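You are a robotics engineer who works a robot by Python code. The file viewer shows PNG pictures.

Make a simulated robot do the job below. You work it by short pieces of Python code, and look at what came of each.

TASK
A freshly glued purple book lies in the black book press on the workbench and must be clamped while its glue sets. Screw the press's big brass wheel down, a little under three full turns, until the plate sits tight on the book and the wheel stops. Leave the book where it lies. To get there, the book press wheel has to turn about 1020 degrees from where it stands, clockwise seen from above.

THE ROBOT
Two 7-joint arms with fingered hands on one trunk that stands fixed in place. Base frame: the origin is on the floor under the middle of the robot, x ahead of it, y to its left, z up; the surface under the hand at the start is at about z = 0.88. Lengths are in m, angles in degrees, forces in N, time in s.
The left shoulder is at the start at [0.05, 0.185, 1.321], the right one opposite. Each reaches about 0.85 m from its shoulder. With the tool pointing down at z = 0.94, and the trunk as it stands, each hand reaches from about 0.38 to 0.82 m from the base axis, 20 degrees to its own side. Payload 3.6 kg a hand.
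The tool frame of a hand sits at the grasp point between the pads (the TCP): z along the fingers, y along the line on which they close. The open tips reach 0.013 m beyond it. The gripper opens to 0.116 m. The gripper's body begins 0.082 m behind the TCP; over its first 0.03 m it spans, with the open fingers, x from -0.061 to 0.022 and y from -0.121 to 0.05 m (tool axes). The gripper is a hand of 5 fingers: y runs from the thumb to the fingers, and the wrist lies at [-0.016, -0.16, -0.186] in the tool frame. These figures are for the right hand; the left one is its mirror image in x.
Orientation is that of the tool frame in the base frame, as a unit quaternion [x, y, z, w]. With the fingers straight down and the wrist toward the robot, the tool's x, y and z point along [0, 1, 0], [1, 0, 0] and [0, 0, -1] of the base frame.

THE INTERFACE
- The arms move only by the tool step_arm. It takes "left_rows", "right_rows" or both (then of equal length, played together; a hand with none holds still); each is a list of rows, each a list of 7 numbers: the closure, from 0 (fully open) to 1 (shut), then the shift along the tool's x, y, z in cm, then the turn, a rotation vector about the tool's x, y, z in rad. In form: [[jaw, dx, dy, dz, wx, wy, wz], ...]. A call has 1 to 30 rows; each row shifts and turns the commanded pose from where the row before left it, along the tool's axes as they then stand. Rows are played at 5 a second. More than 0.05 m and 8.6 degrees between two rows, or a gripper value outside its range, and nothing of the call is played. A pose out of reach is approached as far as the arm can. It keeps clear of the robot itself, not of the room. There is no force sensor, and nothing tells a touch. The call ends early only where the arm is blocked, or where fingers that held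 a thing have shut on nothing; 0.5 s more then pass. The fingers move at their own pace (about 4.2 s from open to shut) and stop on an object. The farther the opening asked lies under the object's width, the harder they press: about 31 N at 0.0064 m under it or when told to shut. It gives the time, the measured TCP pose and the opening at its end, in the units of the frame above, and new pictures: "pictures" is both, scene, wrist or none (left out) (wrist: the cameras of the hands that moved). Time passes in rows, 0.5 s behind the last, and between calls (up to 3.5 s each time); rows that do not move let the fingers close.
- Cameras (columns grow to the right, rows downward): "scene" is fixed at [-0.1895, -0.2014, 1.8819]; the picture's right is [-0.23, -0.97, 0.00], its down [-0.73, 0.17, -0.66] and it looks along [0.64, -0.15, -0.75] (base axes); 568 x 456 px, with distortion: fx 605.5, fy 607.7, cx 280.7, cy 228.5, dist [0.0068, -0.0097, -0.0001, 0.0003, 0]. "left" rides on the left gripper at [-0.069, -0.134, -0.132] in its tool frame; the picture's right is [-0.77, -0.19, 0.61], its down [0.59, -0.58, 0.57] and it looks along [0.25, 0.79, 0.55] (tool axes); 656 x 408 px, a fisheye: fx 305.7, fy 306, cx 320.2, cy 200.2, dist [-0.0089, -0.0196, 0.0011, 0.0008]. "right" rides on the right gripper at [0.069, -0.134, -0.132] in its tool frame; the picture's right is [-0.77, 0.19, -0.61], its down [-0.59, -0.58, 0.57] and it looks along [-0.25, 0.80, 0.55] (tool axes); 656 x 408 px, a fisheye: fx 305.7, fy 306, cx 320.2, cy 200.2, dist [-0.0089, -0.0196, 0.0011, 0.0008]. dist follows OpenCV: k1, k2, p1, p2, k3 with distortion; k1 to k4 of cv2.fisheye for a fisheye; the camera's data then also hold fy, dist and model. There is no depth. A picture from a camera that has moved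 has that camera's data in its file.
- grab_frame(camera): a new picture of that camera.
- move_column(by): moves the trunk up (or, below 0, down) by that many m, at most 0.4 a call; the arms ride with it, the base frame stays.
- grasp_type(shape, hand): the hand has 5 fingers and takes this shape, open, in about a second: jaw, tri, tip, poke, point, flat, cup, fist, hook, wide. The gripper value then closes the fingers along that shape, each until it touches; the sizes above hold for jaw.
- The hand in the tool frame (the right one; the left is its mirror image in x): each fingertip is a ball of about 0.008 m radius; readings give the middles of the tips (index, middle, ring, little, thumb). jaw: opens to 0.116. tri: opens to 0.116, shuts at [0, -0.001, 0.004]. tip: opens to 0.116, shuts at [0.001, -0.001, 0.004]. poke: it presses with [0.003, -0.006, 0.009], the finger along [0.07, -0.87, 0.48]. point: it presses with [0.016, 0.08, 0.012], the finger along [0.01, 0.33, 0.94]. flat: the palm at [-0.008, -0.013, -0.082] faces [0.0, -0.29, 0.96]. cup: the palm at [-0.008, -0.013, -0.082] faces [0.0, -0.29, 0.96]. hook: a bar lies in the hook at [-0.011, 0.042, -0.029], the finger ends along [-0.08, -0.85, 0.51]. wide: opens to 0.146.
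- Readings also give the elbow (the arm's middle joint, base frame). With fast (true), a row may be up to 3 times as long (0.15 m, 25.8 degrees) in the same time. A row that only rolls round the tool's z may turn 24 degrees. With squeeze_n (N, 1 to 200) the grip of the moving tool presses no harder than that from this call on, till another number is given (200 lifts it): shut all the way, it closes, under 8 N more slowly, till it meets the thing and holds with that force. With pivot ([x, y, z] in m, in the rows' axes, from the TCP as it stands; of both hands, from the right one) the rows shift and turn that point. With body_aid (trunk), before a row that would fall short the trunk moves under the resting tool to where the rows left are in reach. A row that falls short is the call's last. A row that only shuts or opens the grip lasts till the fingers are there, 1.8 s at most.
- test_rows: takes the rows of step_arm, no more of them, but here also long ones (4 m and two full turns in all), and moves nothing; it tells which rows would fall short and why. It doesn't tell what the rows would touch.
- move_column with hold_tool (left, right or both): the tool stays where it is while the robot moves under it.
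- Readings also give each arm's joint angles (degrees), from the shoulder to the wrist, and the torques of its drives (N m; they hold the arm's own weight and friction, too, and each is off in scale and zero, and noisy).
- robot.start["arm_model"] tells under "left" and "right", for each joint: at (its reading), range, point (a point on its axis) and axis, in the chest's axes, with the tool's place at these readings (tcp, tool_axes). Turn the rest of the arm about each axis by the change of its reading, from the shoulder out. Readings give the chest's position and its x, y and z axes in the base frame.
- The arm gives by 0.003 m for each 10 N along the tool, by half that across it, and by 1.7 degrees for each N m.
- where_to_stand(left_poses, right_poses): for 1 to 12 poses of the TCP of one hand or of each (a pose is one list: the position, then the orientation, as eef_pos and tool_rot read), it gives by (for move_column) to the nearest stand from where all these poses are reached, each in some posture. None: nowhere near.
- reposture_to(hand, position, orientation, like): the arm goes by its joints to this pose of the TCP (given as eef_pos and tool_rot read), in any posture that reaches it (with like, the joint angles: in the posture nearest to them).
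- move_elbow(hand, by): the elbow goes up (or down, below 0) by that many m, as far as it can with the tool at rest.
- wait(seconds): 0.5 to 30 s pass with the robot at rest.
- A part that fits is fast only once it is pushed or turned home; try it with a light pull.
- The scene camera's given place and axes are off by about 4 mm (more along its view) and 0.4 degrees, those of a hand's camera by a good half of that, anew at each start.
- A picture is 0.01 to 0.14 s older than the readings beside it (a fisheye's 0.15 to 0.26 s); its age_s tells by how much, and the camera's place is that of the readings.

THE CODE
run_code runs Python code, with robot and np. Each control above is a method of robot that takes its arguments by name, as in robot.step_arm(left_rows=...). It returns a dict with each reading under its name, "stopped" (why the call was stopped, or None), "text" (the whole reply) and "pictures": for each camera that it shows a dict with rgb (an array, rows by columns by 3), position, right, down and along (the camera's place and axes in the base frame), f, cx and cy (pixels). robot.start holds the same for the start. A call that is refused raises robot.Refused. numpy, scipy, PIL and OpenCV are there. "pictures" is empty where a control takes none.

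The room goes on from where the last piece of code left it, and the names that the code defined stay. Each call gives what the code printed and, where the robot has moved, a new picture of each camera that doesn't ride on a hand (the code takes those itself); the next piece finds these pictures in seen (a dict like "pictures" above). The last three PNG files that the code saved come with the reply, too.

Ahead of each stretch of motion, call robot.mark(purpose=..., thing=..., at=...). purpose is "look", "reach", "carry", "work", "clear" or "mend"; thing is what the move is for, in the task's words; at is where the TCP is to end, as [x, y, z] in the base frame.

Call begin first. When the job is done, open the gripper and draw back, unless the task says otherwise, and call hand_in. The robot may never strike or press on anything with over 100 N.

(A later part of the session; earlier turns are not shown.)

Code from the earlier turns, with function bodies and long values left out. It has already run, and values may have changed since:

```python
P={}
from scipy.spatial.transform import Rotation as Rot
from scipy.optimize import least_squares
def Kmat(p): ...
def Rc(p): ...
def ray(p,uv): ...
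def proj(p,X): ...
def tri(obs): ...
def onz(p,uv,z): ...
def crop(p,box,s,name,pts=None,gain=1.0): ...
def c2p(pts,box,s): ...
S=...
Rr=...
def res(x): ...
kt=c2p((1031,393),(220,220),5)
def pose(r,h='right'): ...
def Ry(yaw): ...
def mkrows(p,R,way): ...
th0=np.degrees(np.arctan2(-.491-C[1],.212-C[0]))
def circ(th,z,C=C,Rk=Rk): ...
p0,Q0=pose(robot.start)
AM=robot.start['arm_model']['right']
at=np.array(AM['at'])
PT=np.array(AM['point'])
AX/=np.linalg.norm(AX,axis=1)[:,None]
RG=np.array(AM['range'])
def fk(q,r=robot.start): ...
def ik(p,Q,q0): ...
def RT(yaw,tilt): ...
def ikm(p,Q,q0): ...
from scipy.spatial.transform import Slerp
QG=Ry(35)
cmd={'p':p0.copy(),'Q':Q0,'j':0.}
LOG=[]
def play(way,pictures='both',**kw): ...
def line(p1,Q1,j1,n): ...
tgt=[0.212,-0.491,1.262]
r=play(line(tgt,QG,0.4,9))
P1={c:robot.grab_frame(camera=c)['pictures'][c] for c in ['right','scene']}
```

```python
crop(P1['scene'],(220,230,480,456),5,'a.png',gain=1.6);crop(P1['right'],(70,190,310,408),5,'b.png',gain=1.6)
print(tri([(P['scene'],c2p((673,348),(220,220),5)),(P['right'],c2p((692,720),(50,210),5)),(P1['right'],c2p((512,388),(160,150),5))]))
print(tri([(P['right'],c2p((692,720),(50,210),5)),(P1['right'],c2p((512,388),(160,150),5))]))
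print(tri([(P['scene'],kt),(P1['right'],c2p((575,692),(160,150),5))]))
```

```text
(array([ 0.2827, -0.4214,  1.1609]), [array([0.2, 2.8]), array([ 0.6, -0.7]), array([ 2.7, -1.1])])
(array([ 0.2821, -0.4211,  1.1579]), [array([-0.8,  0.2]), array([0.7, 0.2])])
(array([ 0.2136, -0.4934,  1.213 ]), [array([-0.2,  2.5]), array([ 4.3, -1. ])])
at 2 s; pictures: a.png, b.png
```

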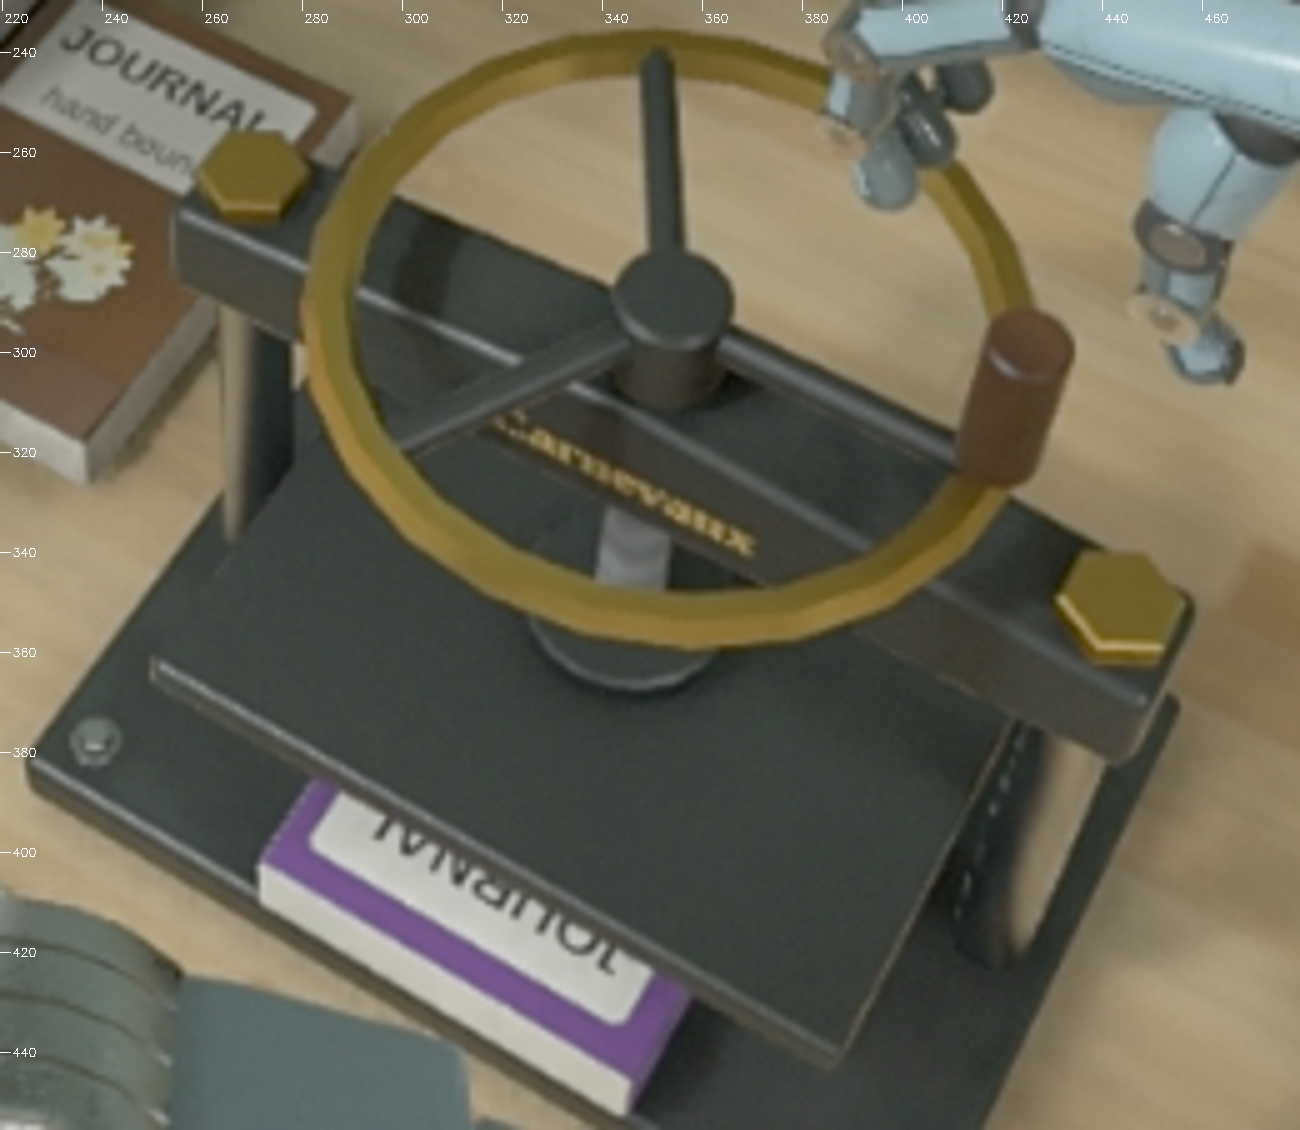

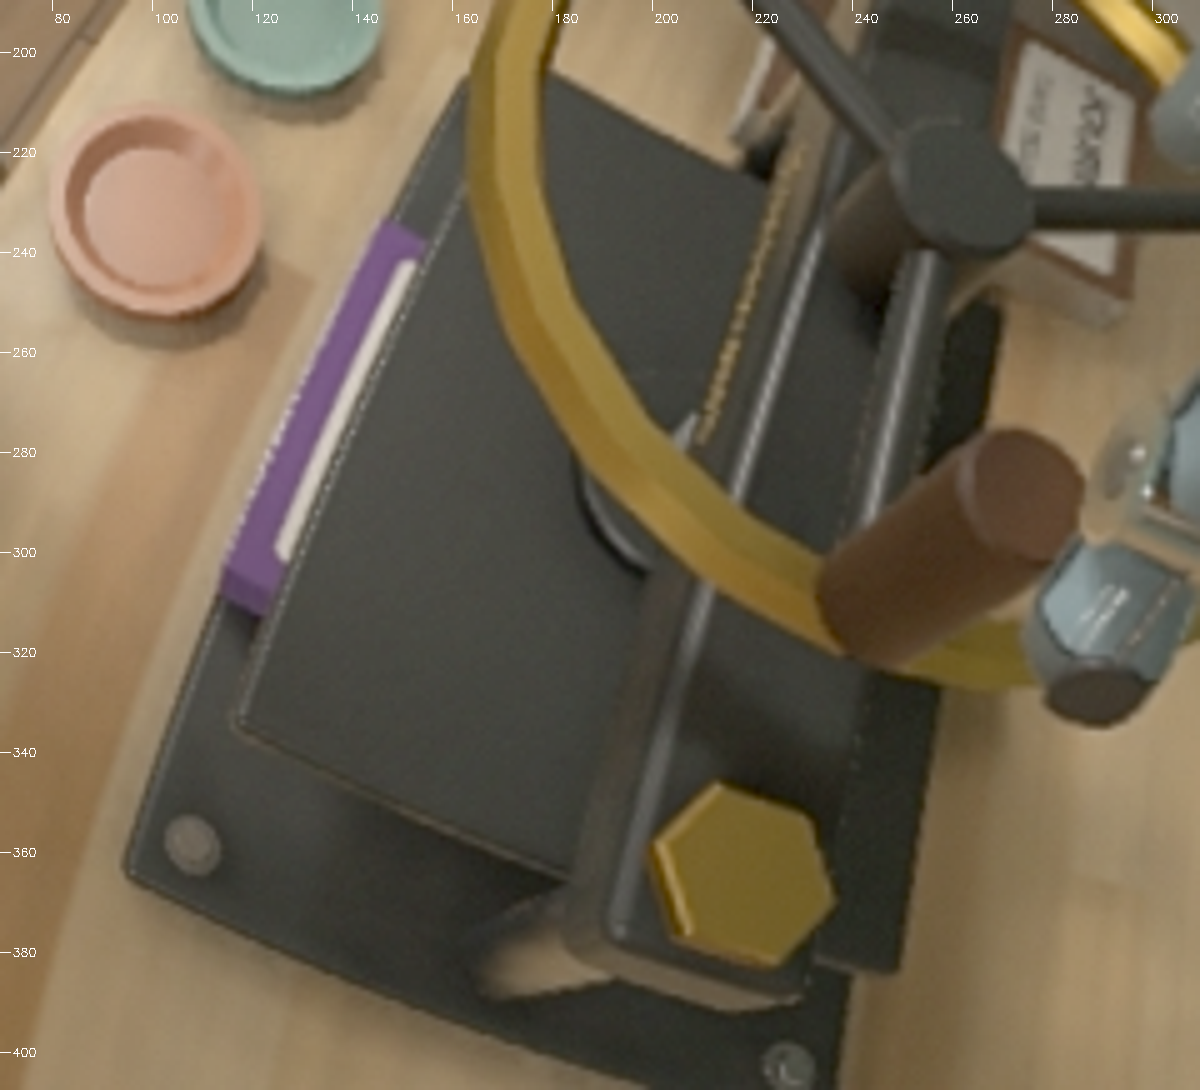

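```python
r1=r
def adj(p,x):
    q=dict(p);M=Rc(p);q['position']=p['position']+M.T@x[:3];M2=Rot.from_rotvec(x[3:6]).as_matrix()@M
    q['right'],q['down'],q['along']=M2;return q
R1=c2p([(340,57),(430,72),(160,112),(90,190),(62,280),(58,380),(78,480),(125,585),(200,690),(300,775),(620,165),(690,232)],(160,150),5)
pp,QQ=pose(r1);tips=pp+QQ.apply(np.array(r1['right_fingertips']))
p0,Q0=pose(robot.start);tips0=p0+Q0.apply(np.array(robot.start['right_fingertips']))
sA=lambda u:c2p(u,(220,220),5);sB=lambda u:c2p(u,(220,230),5);r0=lambda u:c2p(u,(50,210),5);rA=lambda u:c2p(u,(160,150),5);rB=lambda u:c2p(u,(70,190),5)
print(proj(P['scene'],tips[0]),sB((886,180)),proj(P1['right'],tips[0]),rA((750,320)))
free=[ [(0,(392.5,78.5)),(1,(491,131.5)),(2,(527.5,88))],
 [(0,(176,187)),(1,(161,110)),(2,(307,114))],
 [(0,sB((835,1052))),(2,rB((240,724)))],
 [(0,sB((260,862))),(2,rB((388,220)))],
 [(0,sB((632,1082))),(2,rB((226,566)))],
 [(0,sA((96,790))),(1,r0((129,440)))],
 [(0,sA((153,710))),(1,r0((138,455)))]]
def ringd(p,U,c,R):
    a=np.radians(np.arange(0,360,.25));W=proj(p,np.c_[c[0]+R*np.cos(a),c[1]+R*np.sin(a),np.full(len(a),c[2])]);o=[]
    for u in U:
        i=np.argmin(((W-u)**2).sum(1));t=W[(i+1)%len(W)]-W[i-1];t/=np.linalg.norm(t);d=u-W[i];o.append(t[0]*d[1]-t[1]*d[0])
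    return o
def res(x,show=False):
    cams=[adj(P['scene'],x[:6]),adj(P['right'],x[6:12]),adj(P1['right'],x[6:12])]
    cx,cy,zr,R,zh,th,zk,nx,ny,zn=x[12:22]
    o=list(x[:3]/[.003,.003,.006])+list(x[3:6]/np.radians(.35))+list(x[6:9]/[.002,.002,.003])+list(x[9:12]/np.radians(.22))
    H=[cx,cy,zh];K=[cx+R*np.cos(th),cy+R*np.sin(th),zk];N1=[cx+nx,cy+ny,zn];N2=[cx-nx,cy-ny,zn]
    ob=[(0,H,sA((673,348))),(1,H,r0((692,720))),(2,H,rA((512,388))),(0,K,kt),(2,K,rA((573,692))),(0,N1,sA((253,221))),(1,N1,r0((480,145))),(0,N2,sA((1120,650))),(2,N2,rB((748,872))),(0,tips[0],sB((886,180))),(2,tips[0],rA((750,320)))]
    for c,X,u in ob:
        e=proj(cams[c],X)-u;o+=list(e/.7)
        if show:print(c,e.round(1),end='; ')
    for c,U in enumerate((S,Rr,R1)):
        e=np.array(ringd(cams[c],U,(cx,cy,zr),R));o+=list(e/1.)
        if show:print('\nring',e.round(1))
    for fr in free:
        X,_=tri([(cams[c],np.array(u)) for c,u in fr])
        for c,u in fr:o+=list((proj(cams[c],X)-u)/1.2)
        if show:print(X,_)
    return np.array(o)
x0=np.r_[np.zeros(12),.282,-.421,1.147,.1,1.158,np.radians(-133),1.21,.1,.1,1.12]
B=least_squares(res,x0,x_scale=.01,diff_step=None);res(B.x,True);print(B.x,np.degrees(B.x[17]));print(np.sqrt(np.diag(np.linalg.inv(B.jac.T@B.jac))))
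C=B.x[12:14].copy();Rk=B.x[15];th0=np.degrees(B.x[17]);print(circ(th0,B.x[18],C,Rk))
```

```text
[399.9666 268.4783] [396.7 265.5] [313.9369 214.443 ] [309.5 213.5]
0 [0.3 0. ]; 1 [0.1 0.4]; 2 [0.6 0.5]; 0 [-0.2  0.3]; 2 [ 0.2 -0. ]; 0 [ 0.  -0.3]; 1 [-0.3  0.3]; 0 [ 0.2 -0.7]; 2 [-0.6  0.1]; 0 [0.7 0.2]; 2 [ 0.1 -0.1]; 
ring [-0.   0.1 -0.5 -0.7 -0.2 -0.4 -0.1  0.1 -0.5 -0.3  0.3 -0.9  0.6  0.6  0.3]

ring [ 0.2 -0.3 -0.1  0.   0.4 -0.2  0.5  1.4  0.8 -1.1 -0.1  0.5 -0.2 -0. ]

ring [ 0.3  0.1 -0.5 -0.3 -1.  -0.9 -0.4  0.   1.   1.2  0.5 -0.2]
[ 0.3748 -0.4741  1.4513] [array([-0.2,  0.1]), array([ 0.6, -0.3]), array([-0.2,  0.3])]
[ 0.572  -0.1966  1.1383] [array([-0.1,  0.4]), array([-2.1,  0.3]), array([1.9, 0.5])]
[ 0.1265 -0.4443  0.9743] [array([-0.1, -0.1]), array([-0.1,  0.1])]
[ 0.2478 -0.2912  0.9285] [array([-0.1, -0.3]), array([-0.2,  0.1])]
[ 0.149  -0.3904  0.9273] [array([-0.2, -0.4]), array([-0.3,  0.3])]
[ 0.3181 -0.2468  0.9015] [array([-0.3, -0.2]), array([0.1, 0.4])]
[ 0.3004 -0.2683  0.979 ] [array([0.6, 0.4]), array([-0.2, -0.8])]
[ 0.0014  0.0018 -0.002   0.0021 -0.0019  0.0002  0.0029  0.0004 -0.0002  0.0016 -0.0014  0.0018  0.2817 -0.4248  1.1522  0.1005  1.1614 -2.3658  1.216
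  0.1023  0.1031  1.1238] -135.54755066681767
[0.0024 0.0024 0.0034 0.0028 0.0029 0.0035 0.0008 0.0008 0.0015 0.0028 0.0028 0.0029 0.0009 0.0007 0.0011 0.0004 0.0013 0.0089 0.0014 0.0006 0.0006 0.0015]
[ 0.21   -0.4952  1.216 ]
at 2 s; pictures: none, as the robot has not moved
```

```python
Rk=0.1003;ZG=1.191
g=circ(th0,ZG,C,Rk);print(g)
robot.mark(purpose='reach',thing='knob of the book press wheel',at=list(map(float,g)))
w=line(g,QG,0.62,6)+[(1.0,g,QG)]
r=play(w);print(r['right_fingertips']);rg=r
P2={c:robot.grab_frame(camera=c)['pictures'][c] for c in ['right','scene']}
crop(P2['scene'],(300,230,520,400),5,'a.png',gain=1.4);crop(P2['right'],(180,130,440,360),4,'b.png',gain=1.5)
```

```text
[ 0.2101 -0.4951  1.191 ]
t 5.8 stopped None pos [ 0.2119 -0.4938  1.1913] err mm [1.8 1.3 0.3] rot err [ 0.15 -0.46  0.08] w 0.0122
 q [-35.9, 59.8, 74.9, 102.5, 115.8, -98.1, -45.7] tau [-2.75, 10.49, 5.5, 1.11, 0.43, -0.08, 0.0]
[[0.0102, 0.0111, 0.0041], [-0.0102, 0.0122, 0.0052], [-0.0265, 0.0063, 0.0003], [-0.0437, 0.0087, -0.0167], [0.0003, -0.0186, 0.0044]]
at 6 s; pictures: scene, a.png, b.png
```

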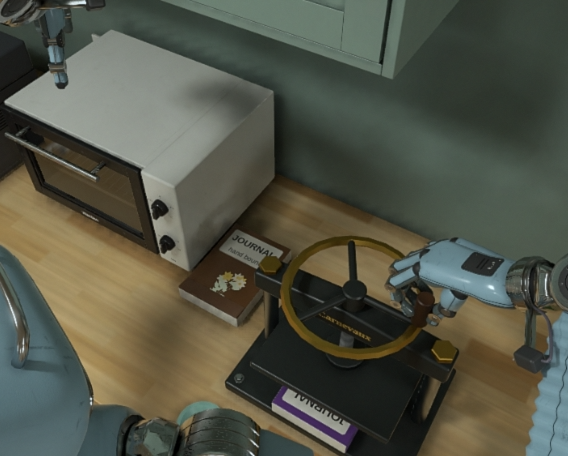

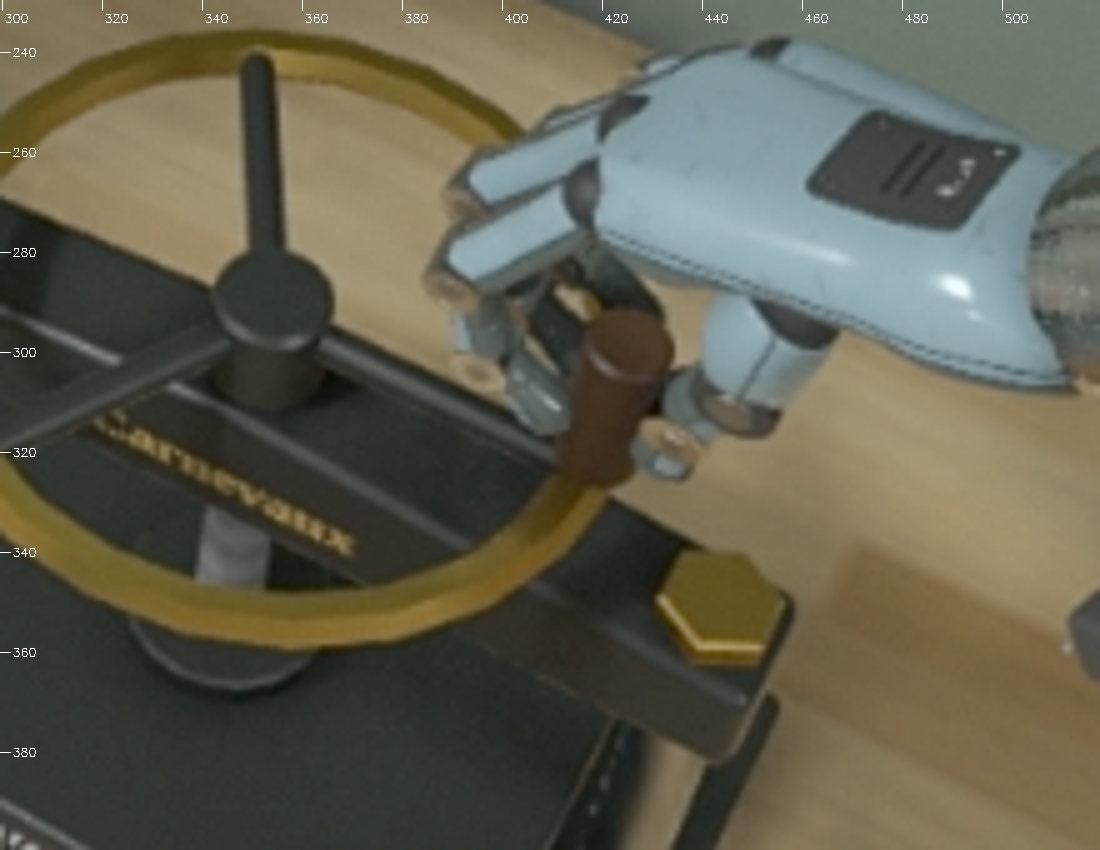

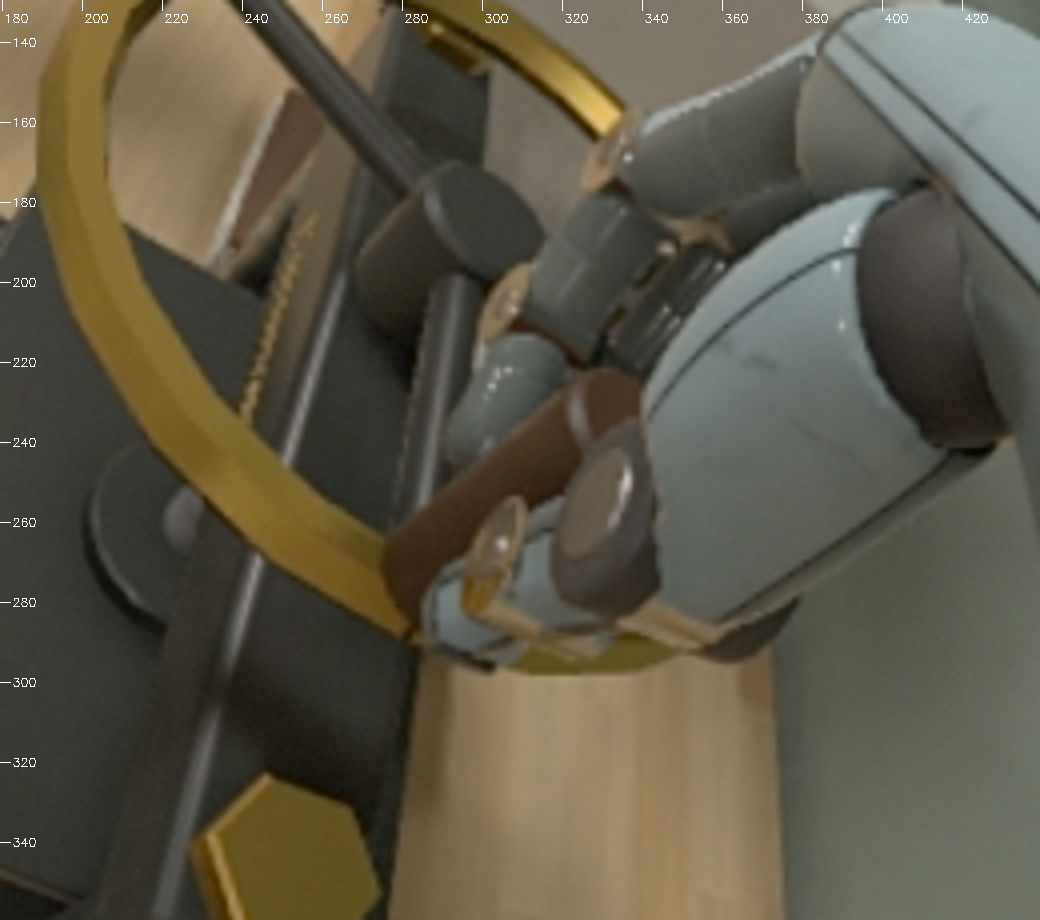

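```python
def knob(r):
    T=np.array(r['right_fingertips'])[[0,1,4],:2]
    A=2*(T[1:]-T[0]);b=(T[1:]**2).sum(1)-(T[0]**2).sum();c=np.linalg.solve(A,b)
    p,Q=pose(r);X=p+Q.apply([c[0],c[1],0.004]);d=X[:2]-C
    a=(th0-np.degrees(np.arctan2(d[1],d[0]))-ang+180)%360-180+ang
    print(' knob in tool mm',(c*1000).round(1),'r',round(1000*np.linalg.norm(T[0]-c),1),'base',X.round(4),'radius',round(np.hypot(*d),4),'turned',round(a,1),'cmd',ang)
    print(' tips',r['right_fingertips']);return X
ang=0.
def crank(steps,dz=0.,**kw):
    global ang
    a=ang+np.cumsum(steps);z0=cmd['p'][2]
    w=[(1.0,circ(th0-b,z0+dz*(b-ang)/(a[-1]-ang),C,Rk),QG) for b in a]
    t=robot.test_rows(right_rows=mkrows(cmd['p'],cmd['Q'],w))['text'].split('\n')[0]
    if 'every row' not in t: print(t);return None
    robot.mark(purpose='work',thing='book press wheel',at=list(map(float,w[-1][1])))
    r=play(w,pictures='none',**kw);ang=float(a[-1]);knob(r);return r
def look():
    Pn={c:robot.grab_frame(camera=c)['pictures'][c] for c in ['right','scene']}
    a=np.radians(np.arange(0,360,10));M=np.r_[np.c_[C[0]+Rk*np.cos(a),C[1]+Rk*np.sin(a),np.full(36,B.x[14])],[[C[0],C[1],B.x[16]],circ(th0-ang,B.x[18],C,Rk)]]
    crop(Pn['scene'],(220,190,500,456),4,'a.png',gain=1.4,pts=proj(adj(Pn['scene'],B.x[:6]),M))
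    crop(Pn['right'],(0,0,656,408),2,'b.png',gain=1.4,pts=proj(adj(Pn['right'],B.x[6:12]),M));return Pn
r=crank([3,6,9]+[10]*9+[8,4]);P3=look()
```

```text
t 8.3 stopped stopped in row 11 (right hand): the held thing left the tool; the commanded pose is now the measured one pos [ 0.2164 -0.3494  1.1897] err mm [-40.3 -21.7  -1.3] rot err [0.11 0.2  0.13] w 0.0073
 q [-38.3, 54.1, 76.2, 134.9, 116.8, -86.5, -22.0] tau [-1.35, 8.1, 5.14, 0.09, 0.54, 1.4, 0.03]
 knob in tool mm [-2.   1.7] r 9.4 base [ 0.2189 -0.3501  1.1857] radius 0.0976 turned 94.4 cmd 120.0
 tips [[0.0073, 0.0005, 0.0019], [-0.011, -0.0012, 0.0019], [-0.027, 0.0018, -0.0026], [-0.0438, 0.0066, -0.0168], [0.0005, -0.0074, 0.0017]]
at 8 s; pictures: scene, a.png, b.png
```

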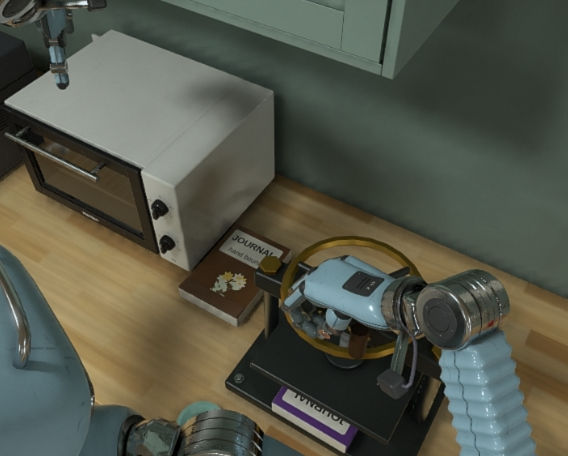

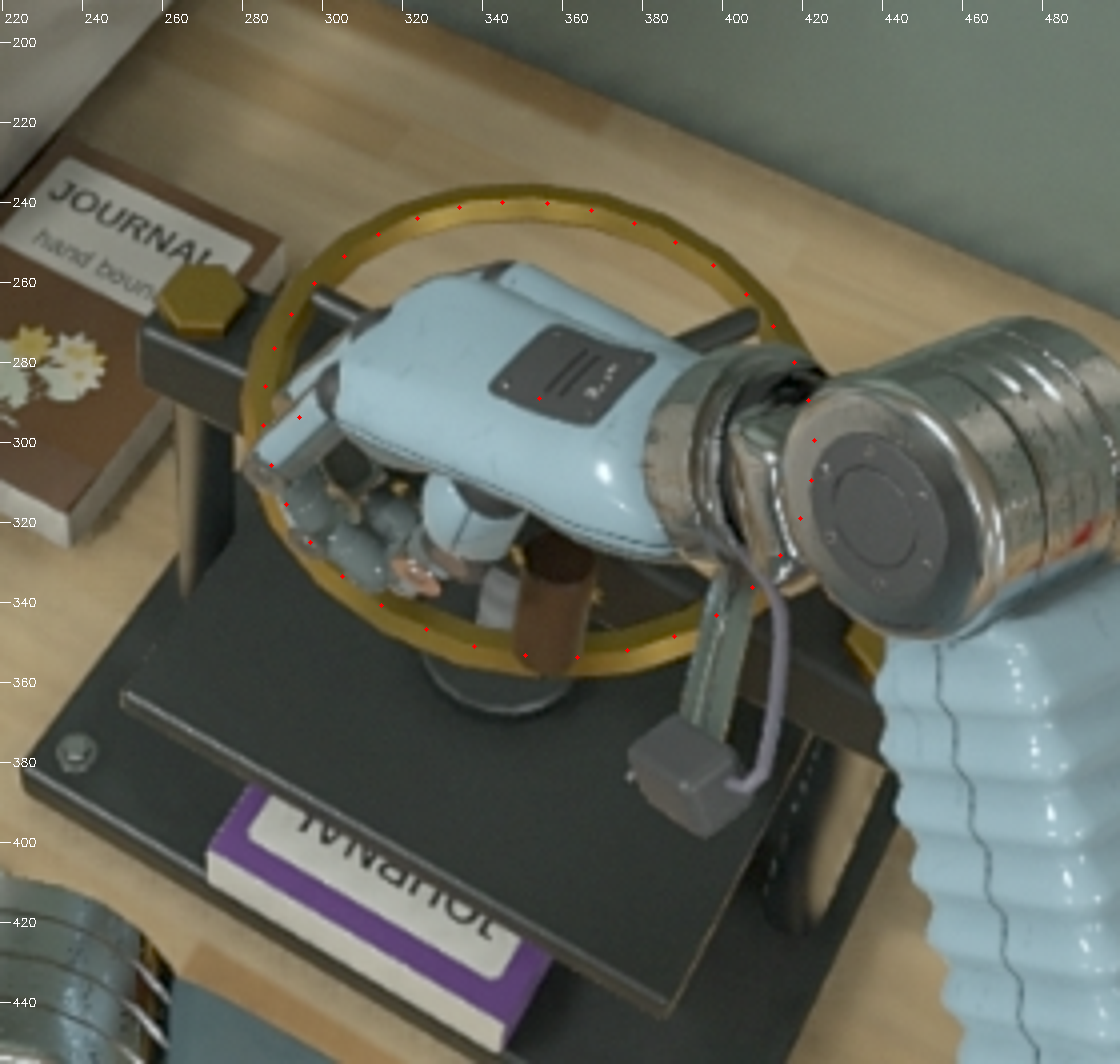

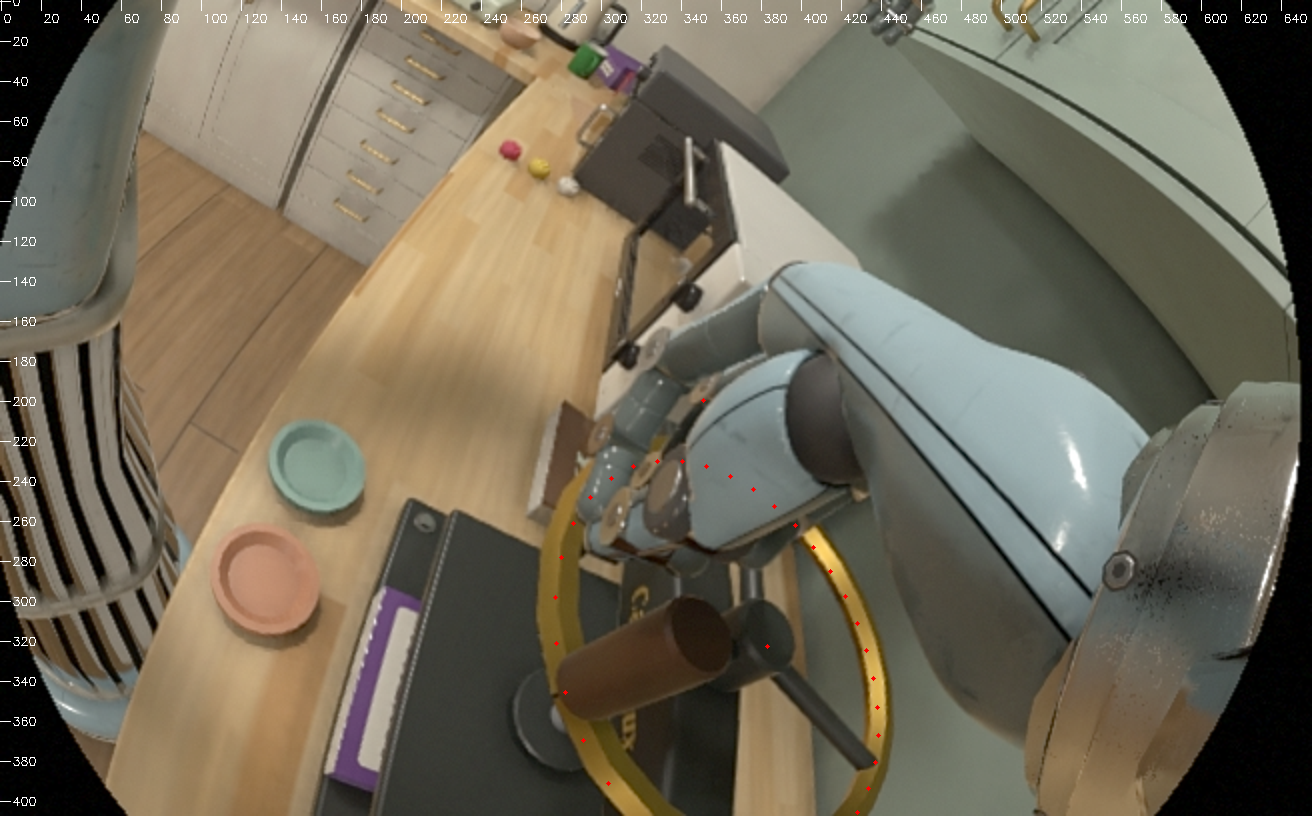

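```python
r3=r;p3,Q3=pose(r3);cmd.update(p=p3.copy(),Q=Q3,j=1.0)
cs=lambda Pn:adj(Pn['scene'],B.x[:6]);cr=lambda Pn:adj(Pn['right'],B.x[6:12])
X=onz(cr(P3),c2p((700,635),(0,0),2),B.x[18]);print(X,np.hypot(*(X[:2]-C)),np.degrees(np.arctan2(*(X[:2]-C)[::-1])))
X=onz(cs(P3),c2p((560,555),(220,190),4),B.x[18]);print(X,np.hypot(*(X[:2]-C)),np.degrees(np.arctan2(*(X[:2]-C)[::-1])))
for cam,u in [(cs(P3),c2p((752,318),(220,190),4)),(cs(P3),c2p((320,295),(220,190),4)),(cr(P3),c2p((868,763),(0,0),2))]:
    X=onz(cam,u,B.x[14]);print('spoke',np.hypot(*(X[:2]-C)),np.degrees(np.arctan2(*(X[:2]-C)[::-1]))%120)
pg,Qg=pose(rg)
for n,us,ur in [('MCP',(583,195),(830,110)),('PIP',(448,285),(607,155)),('DIP',(478,368),(500,312))]:
    X,e=tri([(cs(P2),c2p(us,(300,230),5)),(cr(P2),c2p(ur,(180,130),4))]);print(n,Qg.inv().apply(X-pg),e)
a,T,pts,axs=fk(np.array(r3['right_joint angles']),r3);print(a,pts[5],axs[5])
M=[pts[5]+axs[5]*s for s in np.arange(-.06,.061,.01)]
crop(P3['scene'],(330,230,568,456),4,'a.png',gain=1.3,pts=proj(cs(P3),M))
crop(P3['right'],(240,220,420,380),6,'b.png',gain=1.8)
```

```text
[ 0.1888 -0.3914  1.216 ] 0.09874917425197917 160.23942536098627
[ 0.1862 -0.3956  1.216 ] 0.0998369345605882 162.9799468962444
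spoke 0.09516685890609969 44.067856287634925
spoke 0.09547524882931972 42.064661105941674
spoke 0.09435821089404474 47.782406368350124
MCP [ 0.0088  0.0191 -0.0783] [array([-0.8,  1. ]), array([2.8, 0.5])]
PIP [ 0.0229  0.0417 -0.0363] [array([ 0.4, -0.7]), array([-1.6, -0.1])]
DIP [ 0.0194  0.0292 -0.0059] [array([ 0.3, -0.8]), array([-1.7, -0. ])]
[ 0.2178 -0.3487  1.1908] [ 0.0968 -0.4543  1.3774] [ 0.3287 -0.902  -0.2796]
at 8 s; pictures: a.png, b.png
```

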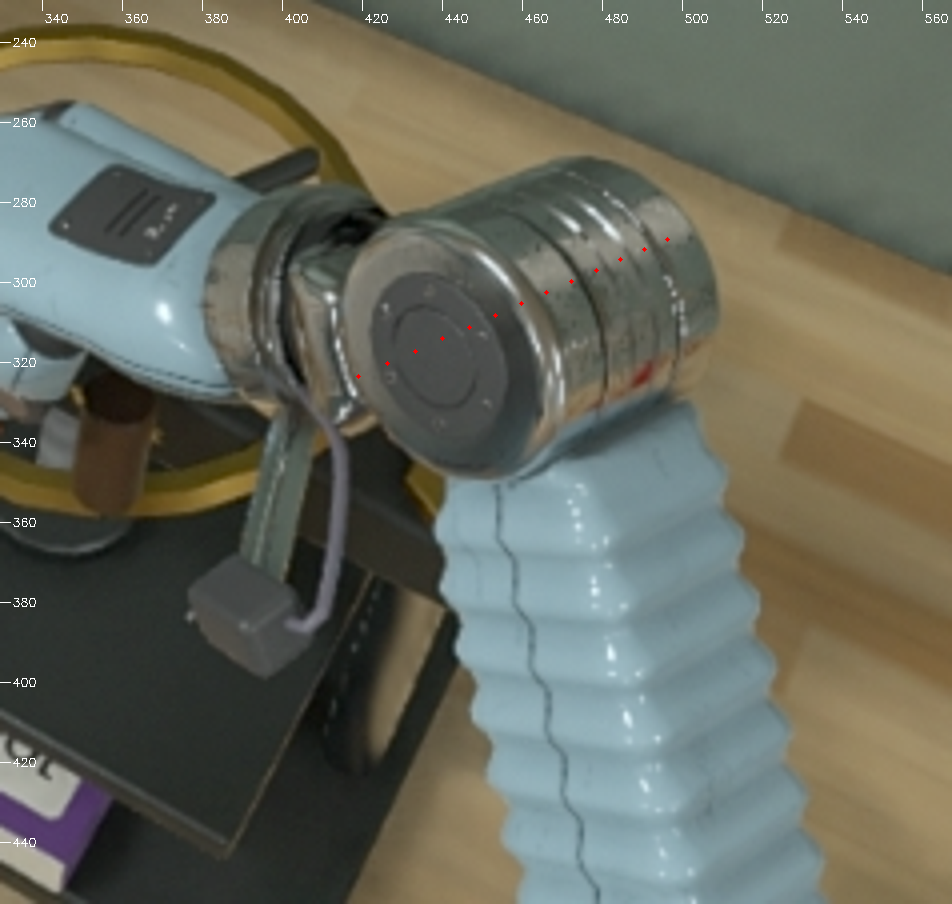

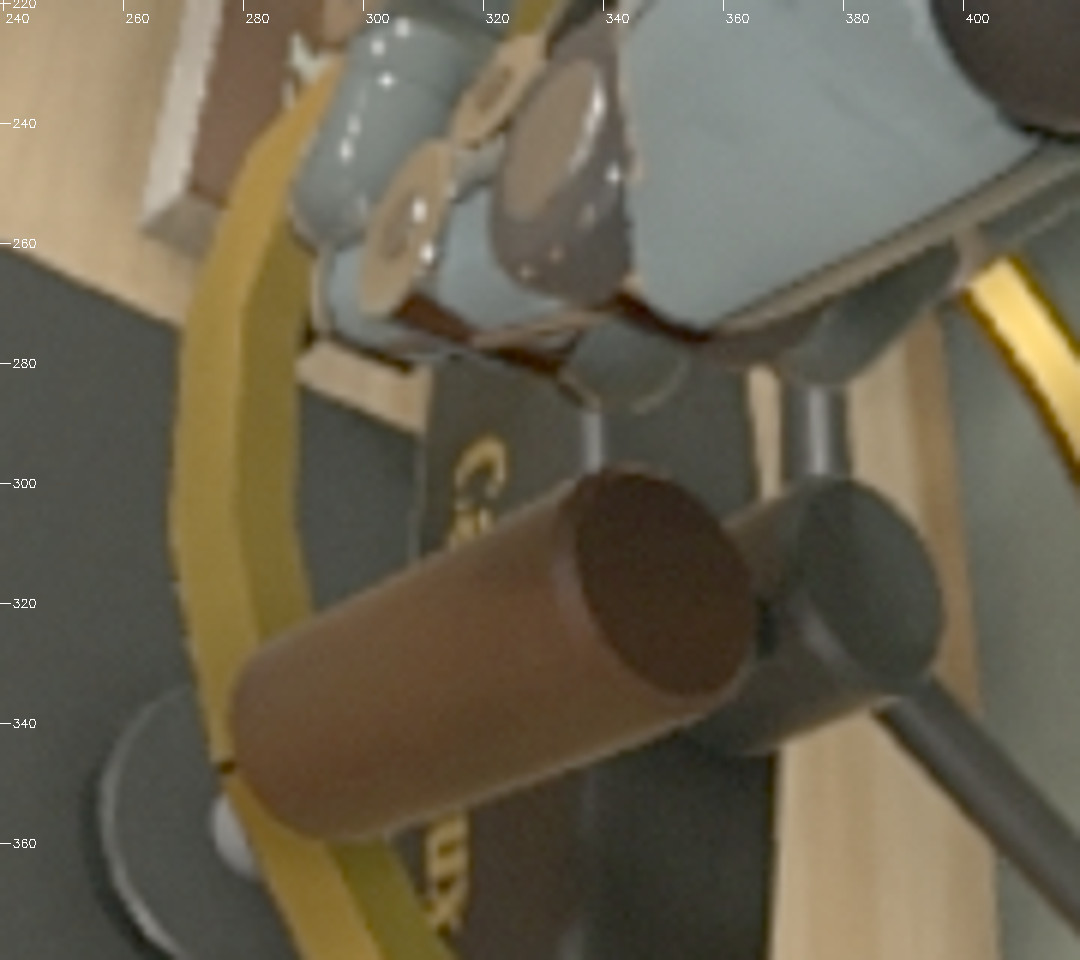

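```python
def res2(x,show=False):
    o=list(res(x[:22],show))
    cx,cy,zr,R,zh,th,zk,nx,ny,zn=x[12:22];th3=x[22]
    c2=adj(adj(P2['right'],x[6:12]),x[23:29]);c3=adj(adj(P3['right'],x[6:12]),x[29:35]);s=adj(P['scene'],x[:6])
    sg=np.r_[[.0007]*3,[.003]*3];o+=list(x[23:29]/sg)+list(x[29:35]/sg)
    H=[cx,cy,zh];K=[cx+R*np.cos(th3),cy+R*np.sin(th3),zk];N2=[cx-nx,cy-ny,zn]
    ob=[(c2,H,c2p((486,220),(180,130),4)),(c2,N2,c2p((292,862),(180,130),4)),(c3,H,c2p((866,582),(240,220),6)),(c3,K,c2p((662,582),(240,220),6)),(s,K,c2p((560,555),(220,190),4))]
    for c,X,u in ob:
        e=proj(c,X)-u;o+=list(e/1.)
        if show:print(e.round(1),end='; ')
    e=np.array(ringd(c3,c2p([(562,600),(560,540),(600,770),(820,545),(860,620),(878,700),(868,800)],(0,0),2),(cx,cy,zr),R));o+=list(e/1.2)
    if show:print(e.round(1))
    e=np.array(ringd(c2,c2p([(80,60),(75,160),(100,280),(160,400),(250,510),(340,580),(500,30),(590,105)],(180,130),4),(cx,cy,zr),R));o+=list(e/1.2)
    if show:print(e.round(1))
    return np.array(o)
B2=least_squares(res2,np.r_[B.x,np.radians(163),np.zeros(12)],x_scale=.01);res2(B2.x,True);print(B2.x[:12],B2.x[12:23],B2.x[23:],np.degrees(B2.x[[17,22]]),sep='\n')
fdir=np.array([0,.7431,.6692]);xt=np.array([1.,0,0])
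Qb=Rot.from_matrix(np.array([fdir,np.cross(xt,fdir),xt]))
def QH(psi,al,be=0): return Rot.from_euler('z',psi,degrees=True)*Rot.from_euler('y',al,degrees=True)*Rot.from_euler('x',be,degrees=True)*Qb
for psi in [15,25,35,45]:
    Q=QH(psi,5);h=np.array([-.035,0,-.056])
    W=[circ(163-15*k,1.195,C,Rk)-Q.apply(h) for k in range(26)]
    way=[(0,p3+[0,0,.06],Q3),(0,W[0]+[0,0,.07],Q)]+[(0,w,Q) for w in W]
    print(psi,robot.test_rows(right_rows=mkrows(p3,Q3,way))['text'].split('\n')[0])
    q0=np.array(r3['right_joint angles']);q0[6]-=0
    qs=np.array([ikm(w,Q,q0) for w in W[::2]]);print(qs.min(0).round(),qs.max(0).round())
    E=np.array([fk(q)[2][[3,5]] for q in qs]);print(E.min(0).round(2).tolist(),E.max(0).round(2).tolist())
```

```text
0 [ 0.4 -0.2]; 1 [0.2 0.3]; 2 [0.9 0.1]; 0 [-0.1  0.2]; 2 [ 0.3 -0.5]; 0 [ 0.2 -0.2]; 1 [-0.1  0.4]; 0 [ 0.2 -0.7]; 2 [-0.8 -0.2]; 0 [0.8 0.2]; 2 [ 0.1 -0.1]; 
ring [-0.   0.1 -0.5 -0.7 -0.2 -0.4 -0.1  0.1 -0.5 -0.3  0.3 -1.   0.5  0.6  0.2]

ring [ 0.1 -0.4 -0.2 -0.1  0.3 -0.4  0.3  1.3  0.7 -1.2 -0.2  0.3 -0.4 -0.3]

ring [ 0.2 -0.  -0.6 -0.4 -1.1 -0.9 -0.4  0.2  1.2  1.4  0.4 -0.3]
[ 0.3749 -0.4744  1.4516] [array([-0. ,  0.1]), array([ 0.6, -0.5]), array([-0.3,  0.3])]
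[ 0.5718 -0.1964  1.1394] [array([-0.1,  0.5]), array([-2. ,  0.3]), array([2. , 0.4])]
[ 0.1265 -0.4437  0.974 ] [array([-0.1, -0.1]), array([-0.1,  0.1])]
[ 0.2478 -0.2905  0.929 ] [array([-0.1, -0.2]), array([-0.2,  0.1])]
[ 0.149  -0.3897  0.9273] [array([-0.2, -0.3]), array([-0.3,  0.2])]
[ 0.3184 -0.2461  0.902 ] [array([-0.3, -0.2]), array([0.1, 0.4])]
[ 0.3007 -0.2677  0.9793] [array([0.6, 0.4]), array([-0.2, -0.9])]
[0.3 1.1]; [0.6 0.9]; [0.6 2.3]; [-0.1  0.6]; [-1.3  0.3]; [-3.4  2.1  2.4  0.8 -0.  -0.7  2.1]
[-0.  -2.5 -1.8 -0.3  1.4  2.   0.7  0.3]
[ 0.0007  0.0018 -0.003   0.0017 -0.0024 -0.0014  0.0029  0.0007 -0.0006 -0.     -0.0015  0.0004]
[ 0.2816 -0.4245  1.1526  0.1006  1.1623 -2.3656  1.2164  0.1026  0.1029  1.1241  2.8256]
[-0.0005  0.0006 -0.0004  0.0033  0.0037  0.0026 -0.0001  0.0014 -0.0002  0.0055  0.0007 -0.0015]
[-135.5407  161.895 ]
15 right hand would fall short: row 4, 5, 6, 7, 8, 9, 10, 28 (row 4: joint 1, 4 at its end (1 is at the shoulder); short by 0.008 m and 0.0 degrees; another posture of the arm reaches the last pose; with body_aid the robot looks for a place from which the rows are in reach)
[-33.   7.  43. 111.  78. -79.  44.] [-11.  35.  81. 154. 117. -47.  73.]
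[[-0.15, -0.39, 1.04], [-0.02, -0.57, 1.23]] [[-0.02, -0.25, 1.06], [0.18, -0.37, 1.23]]
25 right hand would fall short: row 6, 7 (row 6: joint 1, 4 at its end (1 is at the shoulder); short by 0.009 m and 0.0 degrees; another posture of the arm reaches the last pose; with body_aid the robot looks for a place from which the rows are in reach)
[-29.  13.  46. 102.  94. -84.  38.] [ -9.  39.  79. 147. 124. -57.  60.]
[[-0.14, -0.41, 1.04], [-0.01, -0.6, 1.23]] [[-0.01, -0.28, 1.08], [0.19, -0.4, 1.23]]
35 every row is in reach
[-29.  19.  48.  93. 106. -90.  31.] [ -7.  45.  75. 140. 131. -65.  52.]
[[-0.13, -0.43, 1.05], [0.01, -0.63, 1.23]] [[0.0, -0.31, 1.1], [0.21, -0.44, 1.23]]
45 every row is in reach
[-29.  25.  46.  83. 115. -97.  25.] [ -5.  52.  71. 133. 137. -73.  46.]
[[-0.13, -0.45, 1.05], [0.03, -0.66, 1.23]] [[0.02, -0.34, 1.13], [0.23, -0.46, 1.23]]
at 9 s; pictures: scene
```

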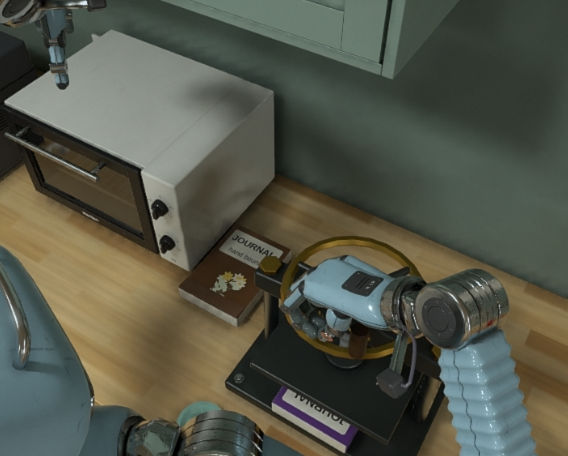

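```python
B=B2;C=B.x[12:14].copy();Rk=.1003;th0=-135.5
tb=np.array([.1026,.1029]);tb/=np.linalg.norm(tb);nb=np.array([tb[1],-tb[0]])
def dpress(X):
    d=X[:,:2]-C
    rim=np.hypot(np.maximum(np.hypot(*d.T)-Rk,0),X[:,2]-1.1526)-.009
    b=np.c_[np.maximum(abs(d@tb)-.17,0),np.maximum(abs(d@nb)-.025,0),np.maximum(X[:,2]-1.125,0)]
    return np.minimum(rim,np.linalg.norm(b,axis=1))
def clear(q,r=robot.start):
    pts=fk(q,r)[2];return dpress(np.linspace(pts[3],pts[5],30)).min()-.043
def ike(p,Q,q0,ez):
    def f(q):
        a,T,pts,_=fk(q); return np.r_[(a-p)*1000,(Rot.from_matrix(T)*Q.inv()).as_rotvec()*200,(pts[3][2]-ez)*50]
    return least_squares(f,q0).x
print([ (l[1]['right_elbow']) for l in LOG])
for psi,al in [(40,6),(40,12),(50,6)]:
    Q=QH(psi,al);W=[circ(163-30*k,1.195,C,Rk)-Q.apply(h) for k in range(12)]
    for ez in [1.08,1.13,1.18,1.23]:
        qs=np.array([ike(w,Q,np.array([-20,40,60,110,120,-80,40.]),ez) for w in W])
        print(psi,al,ez,(np.array([clear(q) for q in qs])*1000).round(),qs.min(0).round(),qs.max(0).round())
```

```text
[[-0.0856, -0.4814, 1.2516], [-0.1011, -0.4609, 1.2048], [-0.1263, -0.4482, 1.191]]
40 6 1.08 [121. 107.  67.  36.  14.   7.   4.  -1.  15.  62. 105. 124.] [ -34.   25.   45.   89.  109. -106.   36.] [  3.  42.  75. 137. 133. -62.  46.]
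40 6 1.13 [121. 107.  67.  38.  24.  24.  29.  40.  66.  99. 123. 127.] [-45.  31.  41.  88. 124. -89.  25.] [-15.  53.  67. 136. 141. -51.  38.]
40 6 1.18 [121. 107.  67.  38.  29.  32.  51.  65.  89. 114. 129. 127.] [-54.  36.  37.  88. 136. -80.  15.] [-25.  62.  62. 136. 150. -42.  27.]
40 6 1.23 [121. 107.  67.  38.  31.  33.  54.  76.  98. 120. 129. 127.] [-63.  42.  35.  87. 151. -75.   4.] [-34.  70.  58. 136. 159. -35.  13.]
40 12 1.08 [133. 115.  80.  48.  22.  10.   9.  -2.   4.  49. 104. 130.] [ -32.   28.   47.   91.   99. -117.   41.] [ 12.  42.  78. 138. 129. -68.  53.]
40 12 1.13 [133. 115.  80.  54.  38.  34.  37.  44.  69. 102. 129. 138.] [-44.  33.  42.  90. 117. -92.  30.] [-12.  53.  70. 138. 136. -55.  47.]
40 12 1.18 [133. 115.  80.  56.  47.  47.  62.  73.  96. 121. 138. 138.] [-53.  37.  39.  89. 127. -82.  20.] [-23.  62.  65. 137. 144. -45.  39.]
40 12 1.23 [133. 115.  80.  56.  51.  52.  68.  92. 111. 131. 139. 138.] [-63.  42.  38.  89. 138. -75.  10.] [-33.  71.  62. 137. 152. -37.  28.]
50 6 1.08 [104.  90.  56.  25.   4.  -5. -15. -20. -10.  16.  79. 107.] [ -30.   30.   44.   79.  103. -126.   36.] [ 17.  44.  81. 130. 137. -72.  41.]
50 6 1.13 [105.  90.  56.  32.  20.  20.  17.  24.  47.  83. 112. 118.] [ -41.   36.   39.   79.  128. -102.   24.] [ -5.  54.  65. 130. 144. -61.  32.]
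50 6 1.18 [105.  90.  56.  33.  28.  33.  47.  59.  81. 108. 125. 120.] [-51.  42.  34.  78. 143. -93.  13.] [-17.  64.  60. 129. 151. -53.  21.]
50 6 1.23 [105.  90.  56.  33.  31.  37.  63.  79. 100. 122. 130. 120.] [-60.  47.  30.  77. 155. -87.   3.] [-26.  73.  56. 129. 160. -47.   9.]
at 9 s; pictures: none, as the robot has not moved
```

```python
import itertools
ang=62.3
QG=QH(40,6);h=np.array([-.035,-.007,-.057])
box=np.array(list(itertools.product([-.063,.024],[-.091,.07],[-.132,.012])))
kn=circ(th0-ang,1.195,C,Rk);gp=kn-QG.apply(h);print(kn,gp,'lowest',(gp+QG.apply(box))[:,2].min())
up=gp+[0,0,.075]
sl=Slerp([0,1],Rot.concatenate([Q3,QG]));print(np.degrees((Q3.inv()*QG).magnitude()))
w=[(1.,p3+[0,0,.015],Q3),(1.,p3+[0,0,.04],Q3)]
n=13;a0=p3+[0,0,.055]
for k in range(1,n+1):
    s=k/n;w.append((1-s*.65,a0+(up-a0)*np.array([s,s,np.sin(s*np.pi/2)]),sl(s)))
print([round((p+Q.apply(box))[:,2].min(),3) for j,p,Q in w])
print(robot.test_rows(right_rows=mkrows(cmd['p'],cmd['Q'],w))['text'])
assert min((p+Q.apply(box))[:,2].min() for j,p,Q in w[2:])>1.225
robot.mark(purpose='mend',thing='knob of the book press wheel',at=list(map(float,up)))
r=play(w,pictures='none');print(r['right_elbow'])
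if r['stopped'] is None:
    r=robot.grasp_type(shape='hook',hand='right');cmd['j']=0.;print(r['right_fingertips'],r['right_gripper_width'],pose(r)[0]);r4=r
P4=look()
```

```text
[ 0.1861 -0.3938  1.195 ] [ 0.1977 -0.3349  1.2253] lowest 1.1563459651093049
93.51451772912583
[np.float64(1.192), np.float64(1.217), np.float64(1.23), np.float64(1.227), np.float64(1.225), np.float64(1.224), np.float64(1.223), np.float64(1.224), np.float64(1.225), np.float64(1.226), np.float64(1.229), np.float64(1.232), np.float64(1.235), np.float64(1.233), np.float64(1.231)]
every row is in reach
right fingertips at the last pose, as now bent (base frame): [[0.2, -0.331, 1.308], [0.199, -0.332, 1.29], [0.201, -0.337, 1.273], [0.202, -0.355, 1.257], [0.189, -0.332, 1.301]]
Traceback (most recent call last):
  File "code15", line 15, in <module>
    assert min((p+Q.apply(box))[:,2].min() for j,p,Q in w[2:])>1.225
           ^^^^^^^^^^^^^^^^^^^^^^^^^^^^^^^^^^^^^^^^^^^^^^^^^^^^^^^^^
AssertionError
at 9 s; pictures: scene
```

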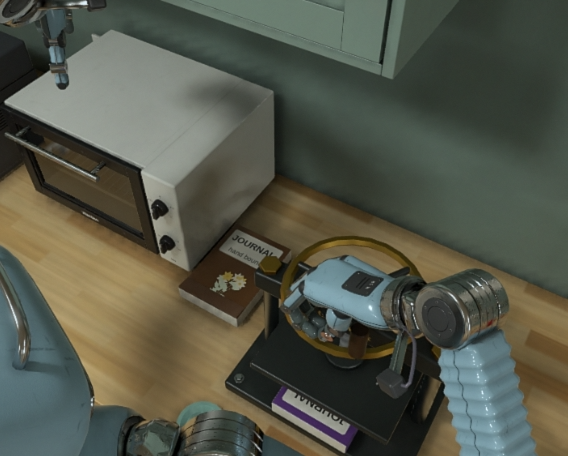

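```python
w=[(1.,p3+[0,0,.015],Q3),(1.,p3+[0,0,.042],Q3)]
a0=p3+[0,0,.061]
for k in range(1,n+1):
    s=k/n;w.append((1-s*.65,a0+(up-a0)*np.array([s,s,np.sin(s*np.pi/2)]),sl(s)))
robot.mark(purpose='mend',thing='knob of the book press wheel',at=list(map(float,up)))
r=play(w,pictures='none');print(r['right_elbow'])
if r['stopped'] is None:
    r=robot.grasp_type(shape='hook',hand='right');cmd['j']=0.;print(r['right_fingertips'],r['right_gripper_width'],pose(r)[0]);r4=r
P4=look()
```

```text
t 12.7 stopped None pos [ 0.201  -0.3344  1.3   ] err mm [ 3.3  0.5 -0.3] rot err [ 0.09 -0.01 -0.12] w 0.0759
 q [-42.6, 38.9, 74.9, 126.2, 143.9, -73.2, 39.6] tau [-4.31, 8.15, 5.46, 1.15, 1.28, 1.14, -0.14]
[-0.1705, -0.3891, 1.1505]
[[0.0079, 0.0355, -0.0093], [-0.0109, 0.0421, -0.0025], [-0.0301, 0.0353, -0.006], [-0.0504, 0.0209, -0.0228], [0.0494, 0.0438, -0.0558]] 0.0396 [ 0.2    -0.3348  1.3004]
at 14 s; pictures: scene, a.png, b.png
```

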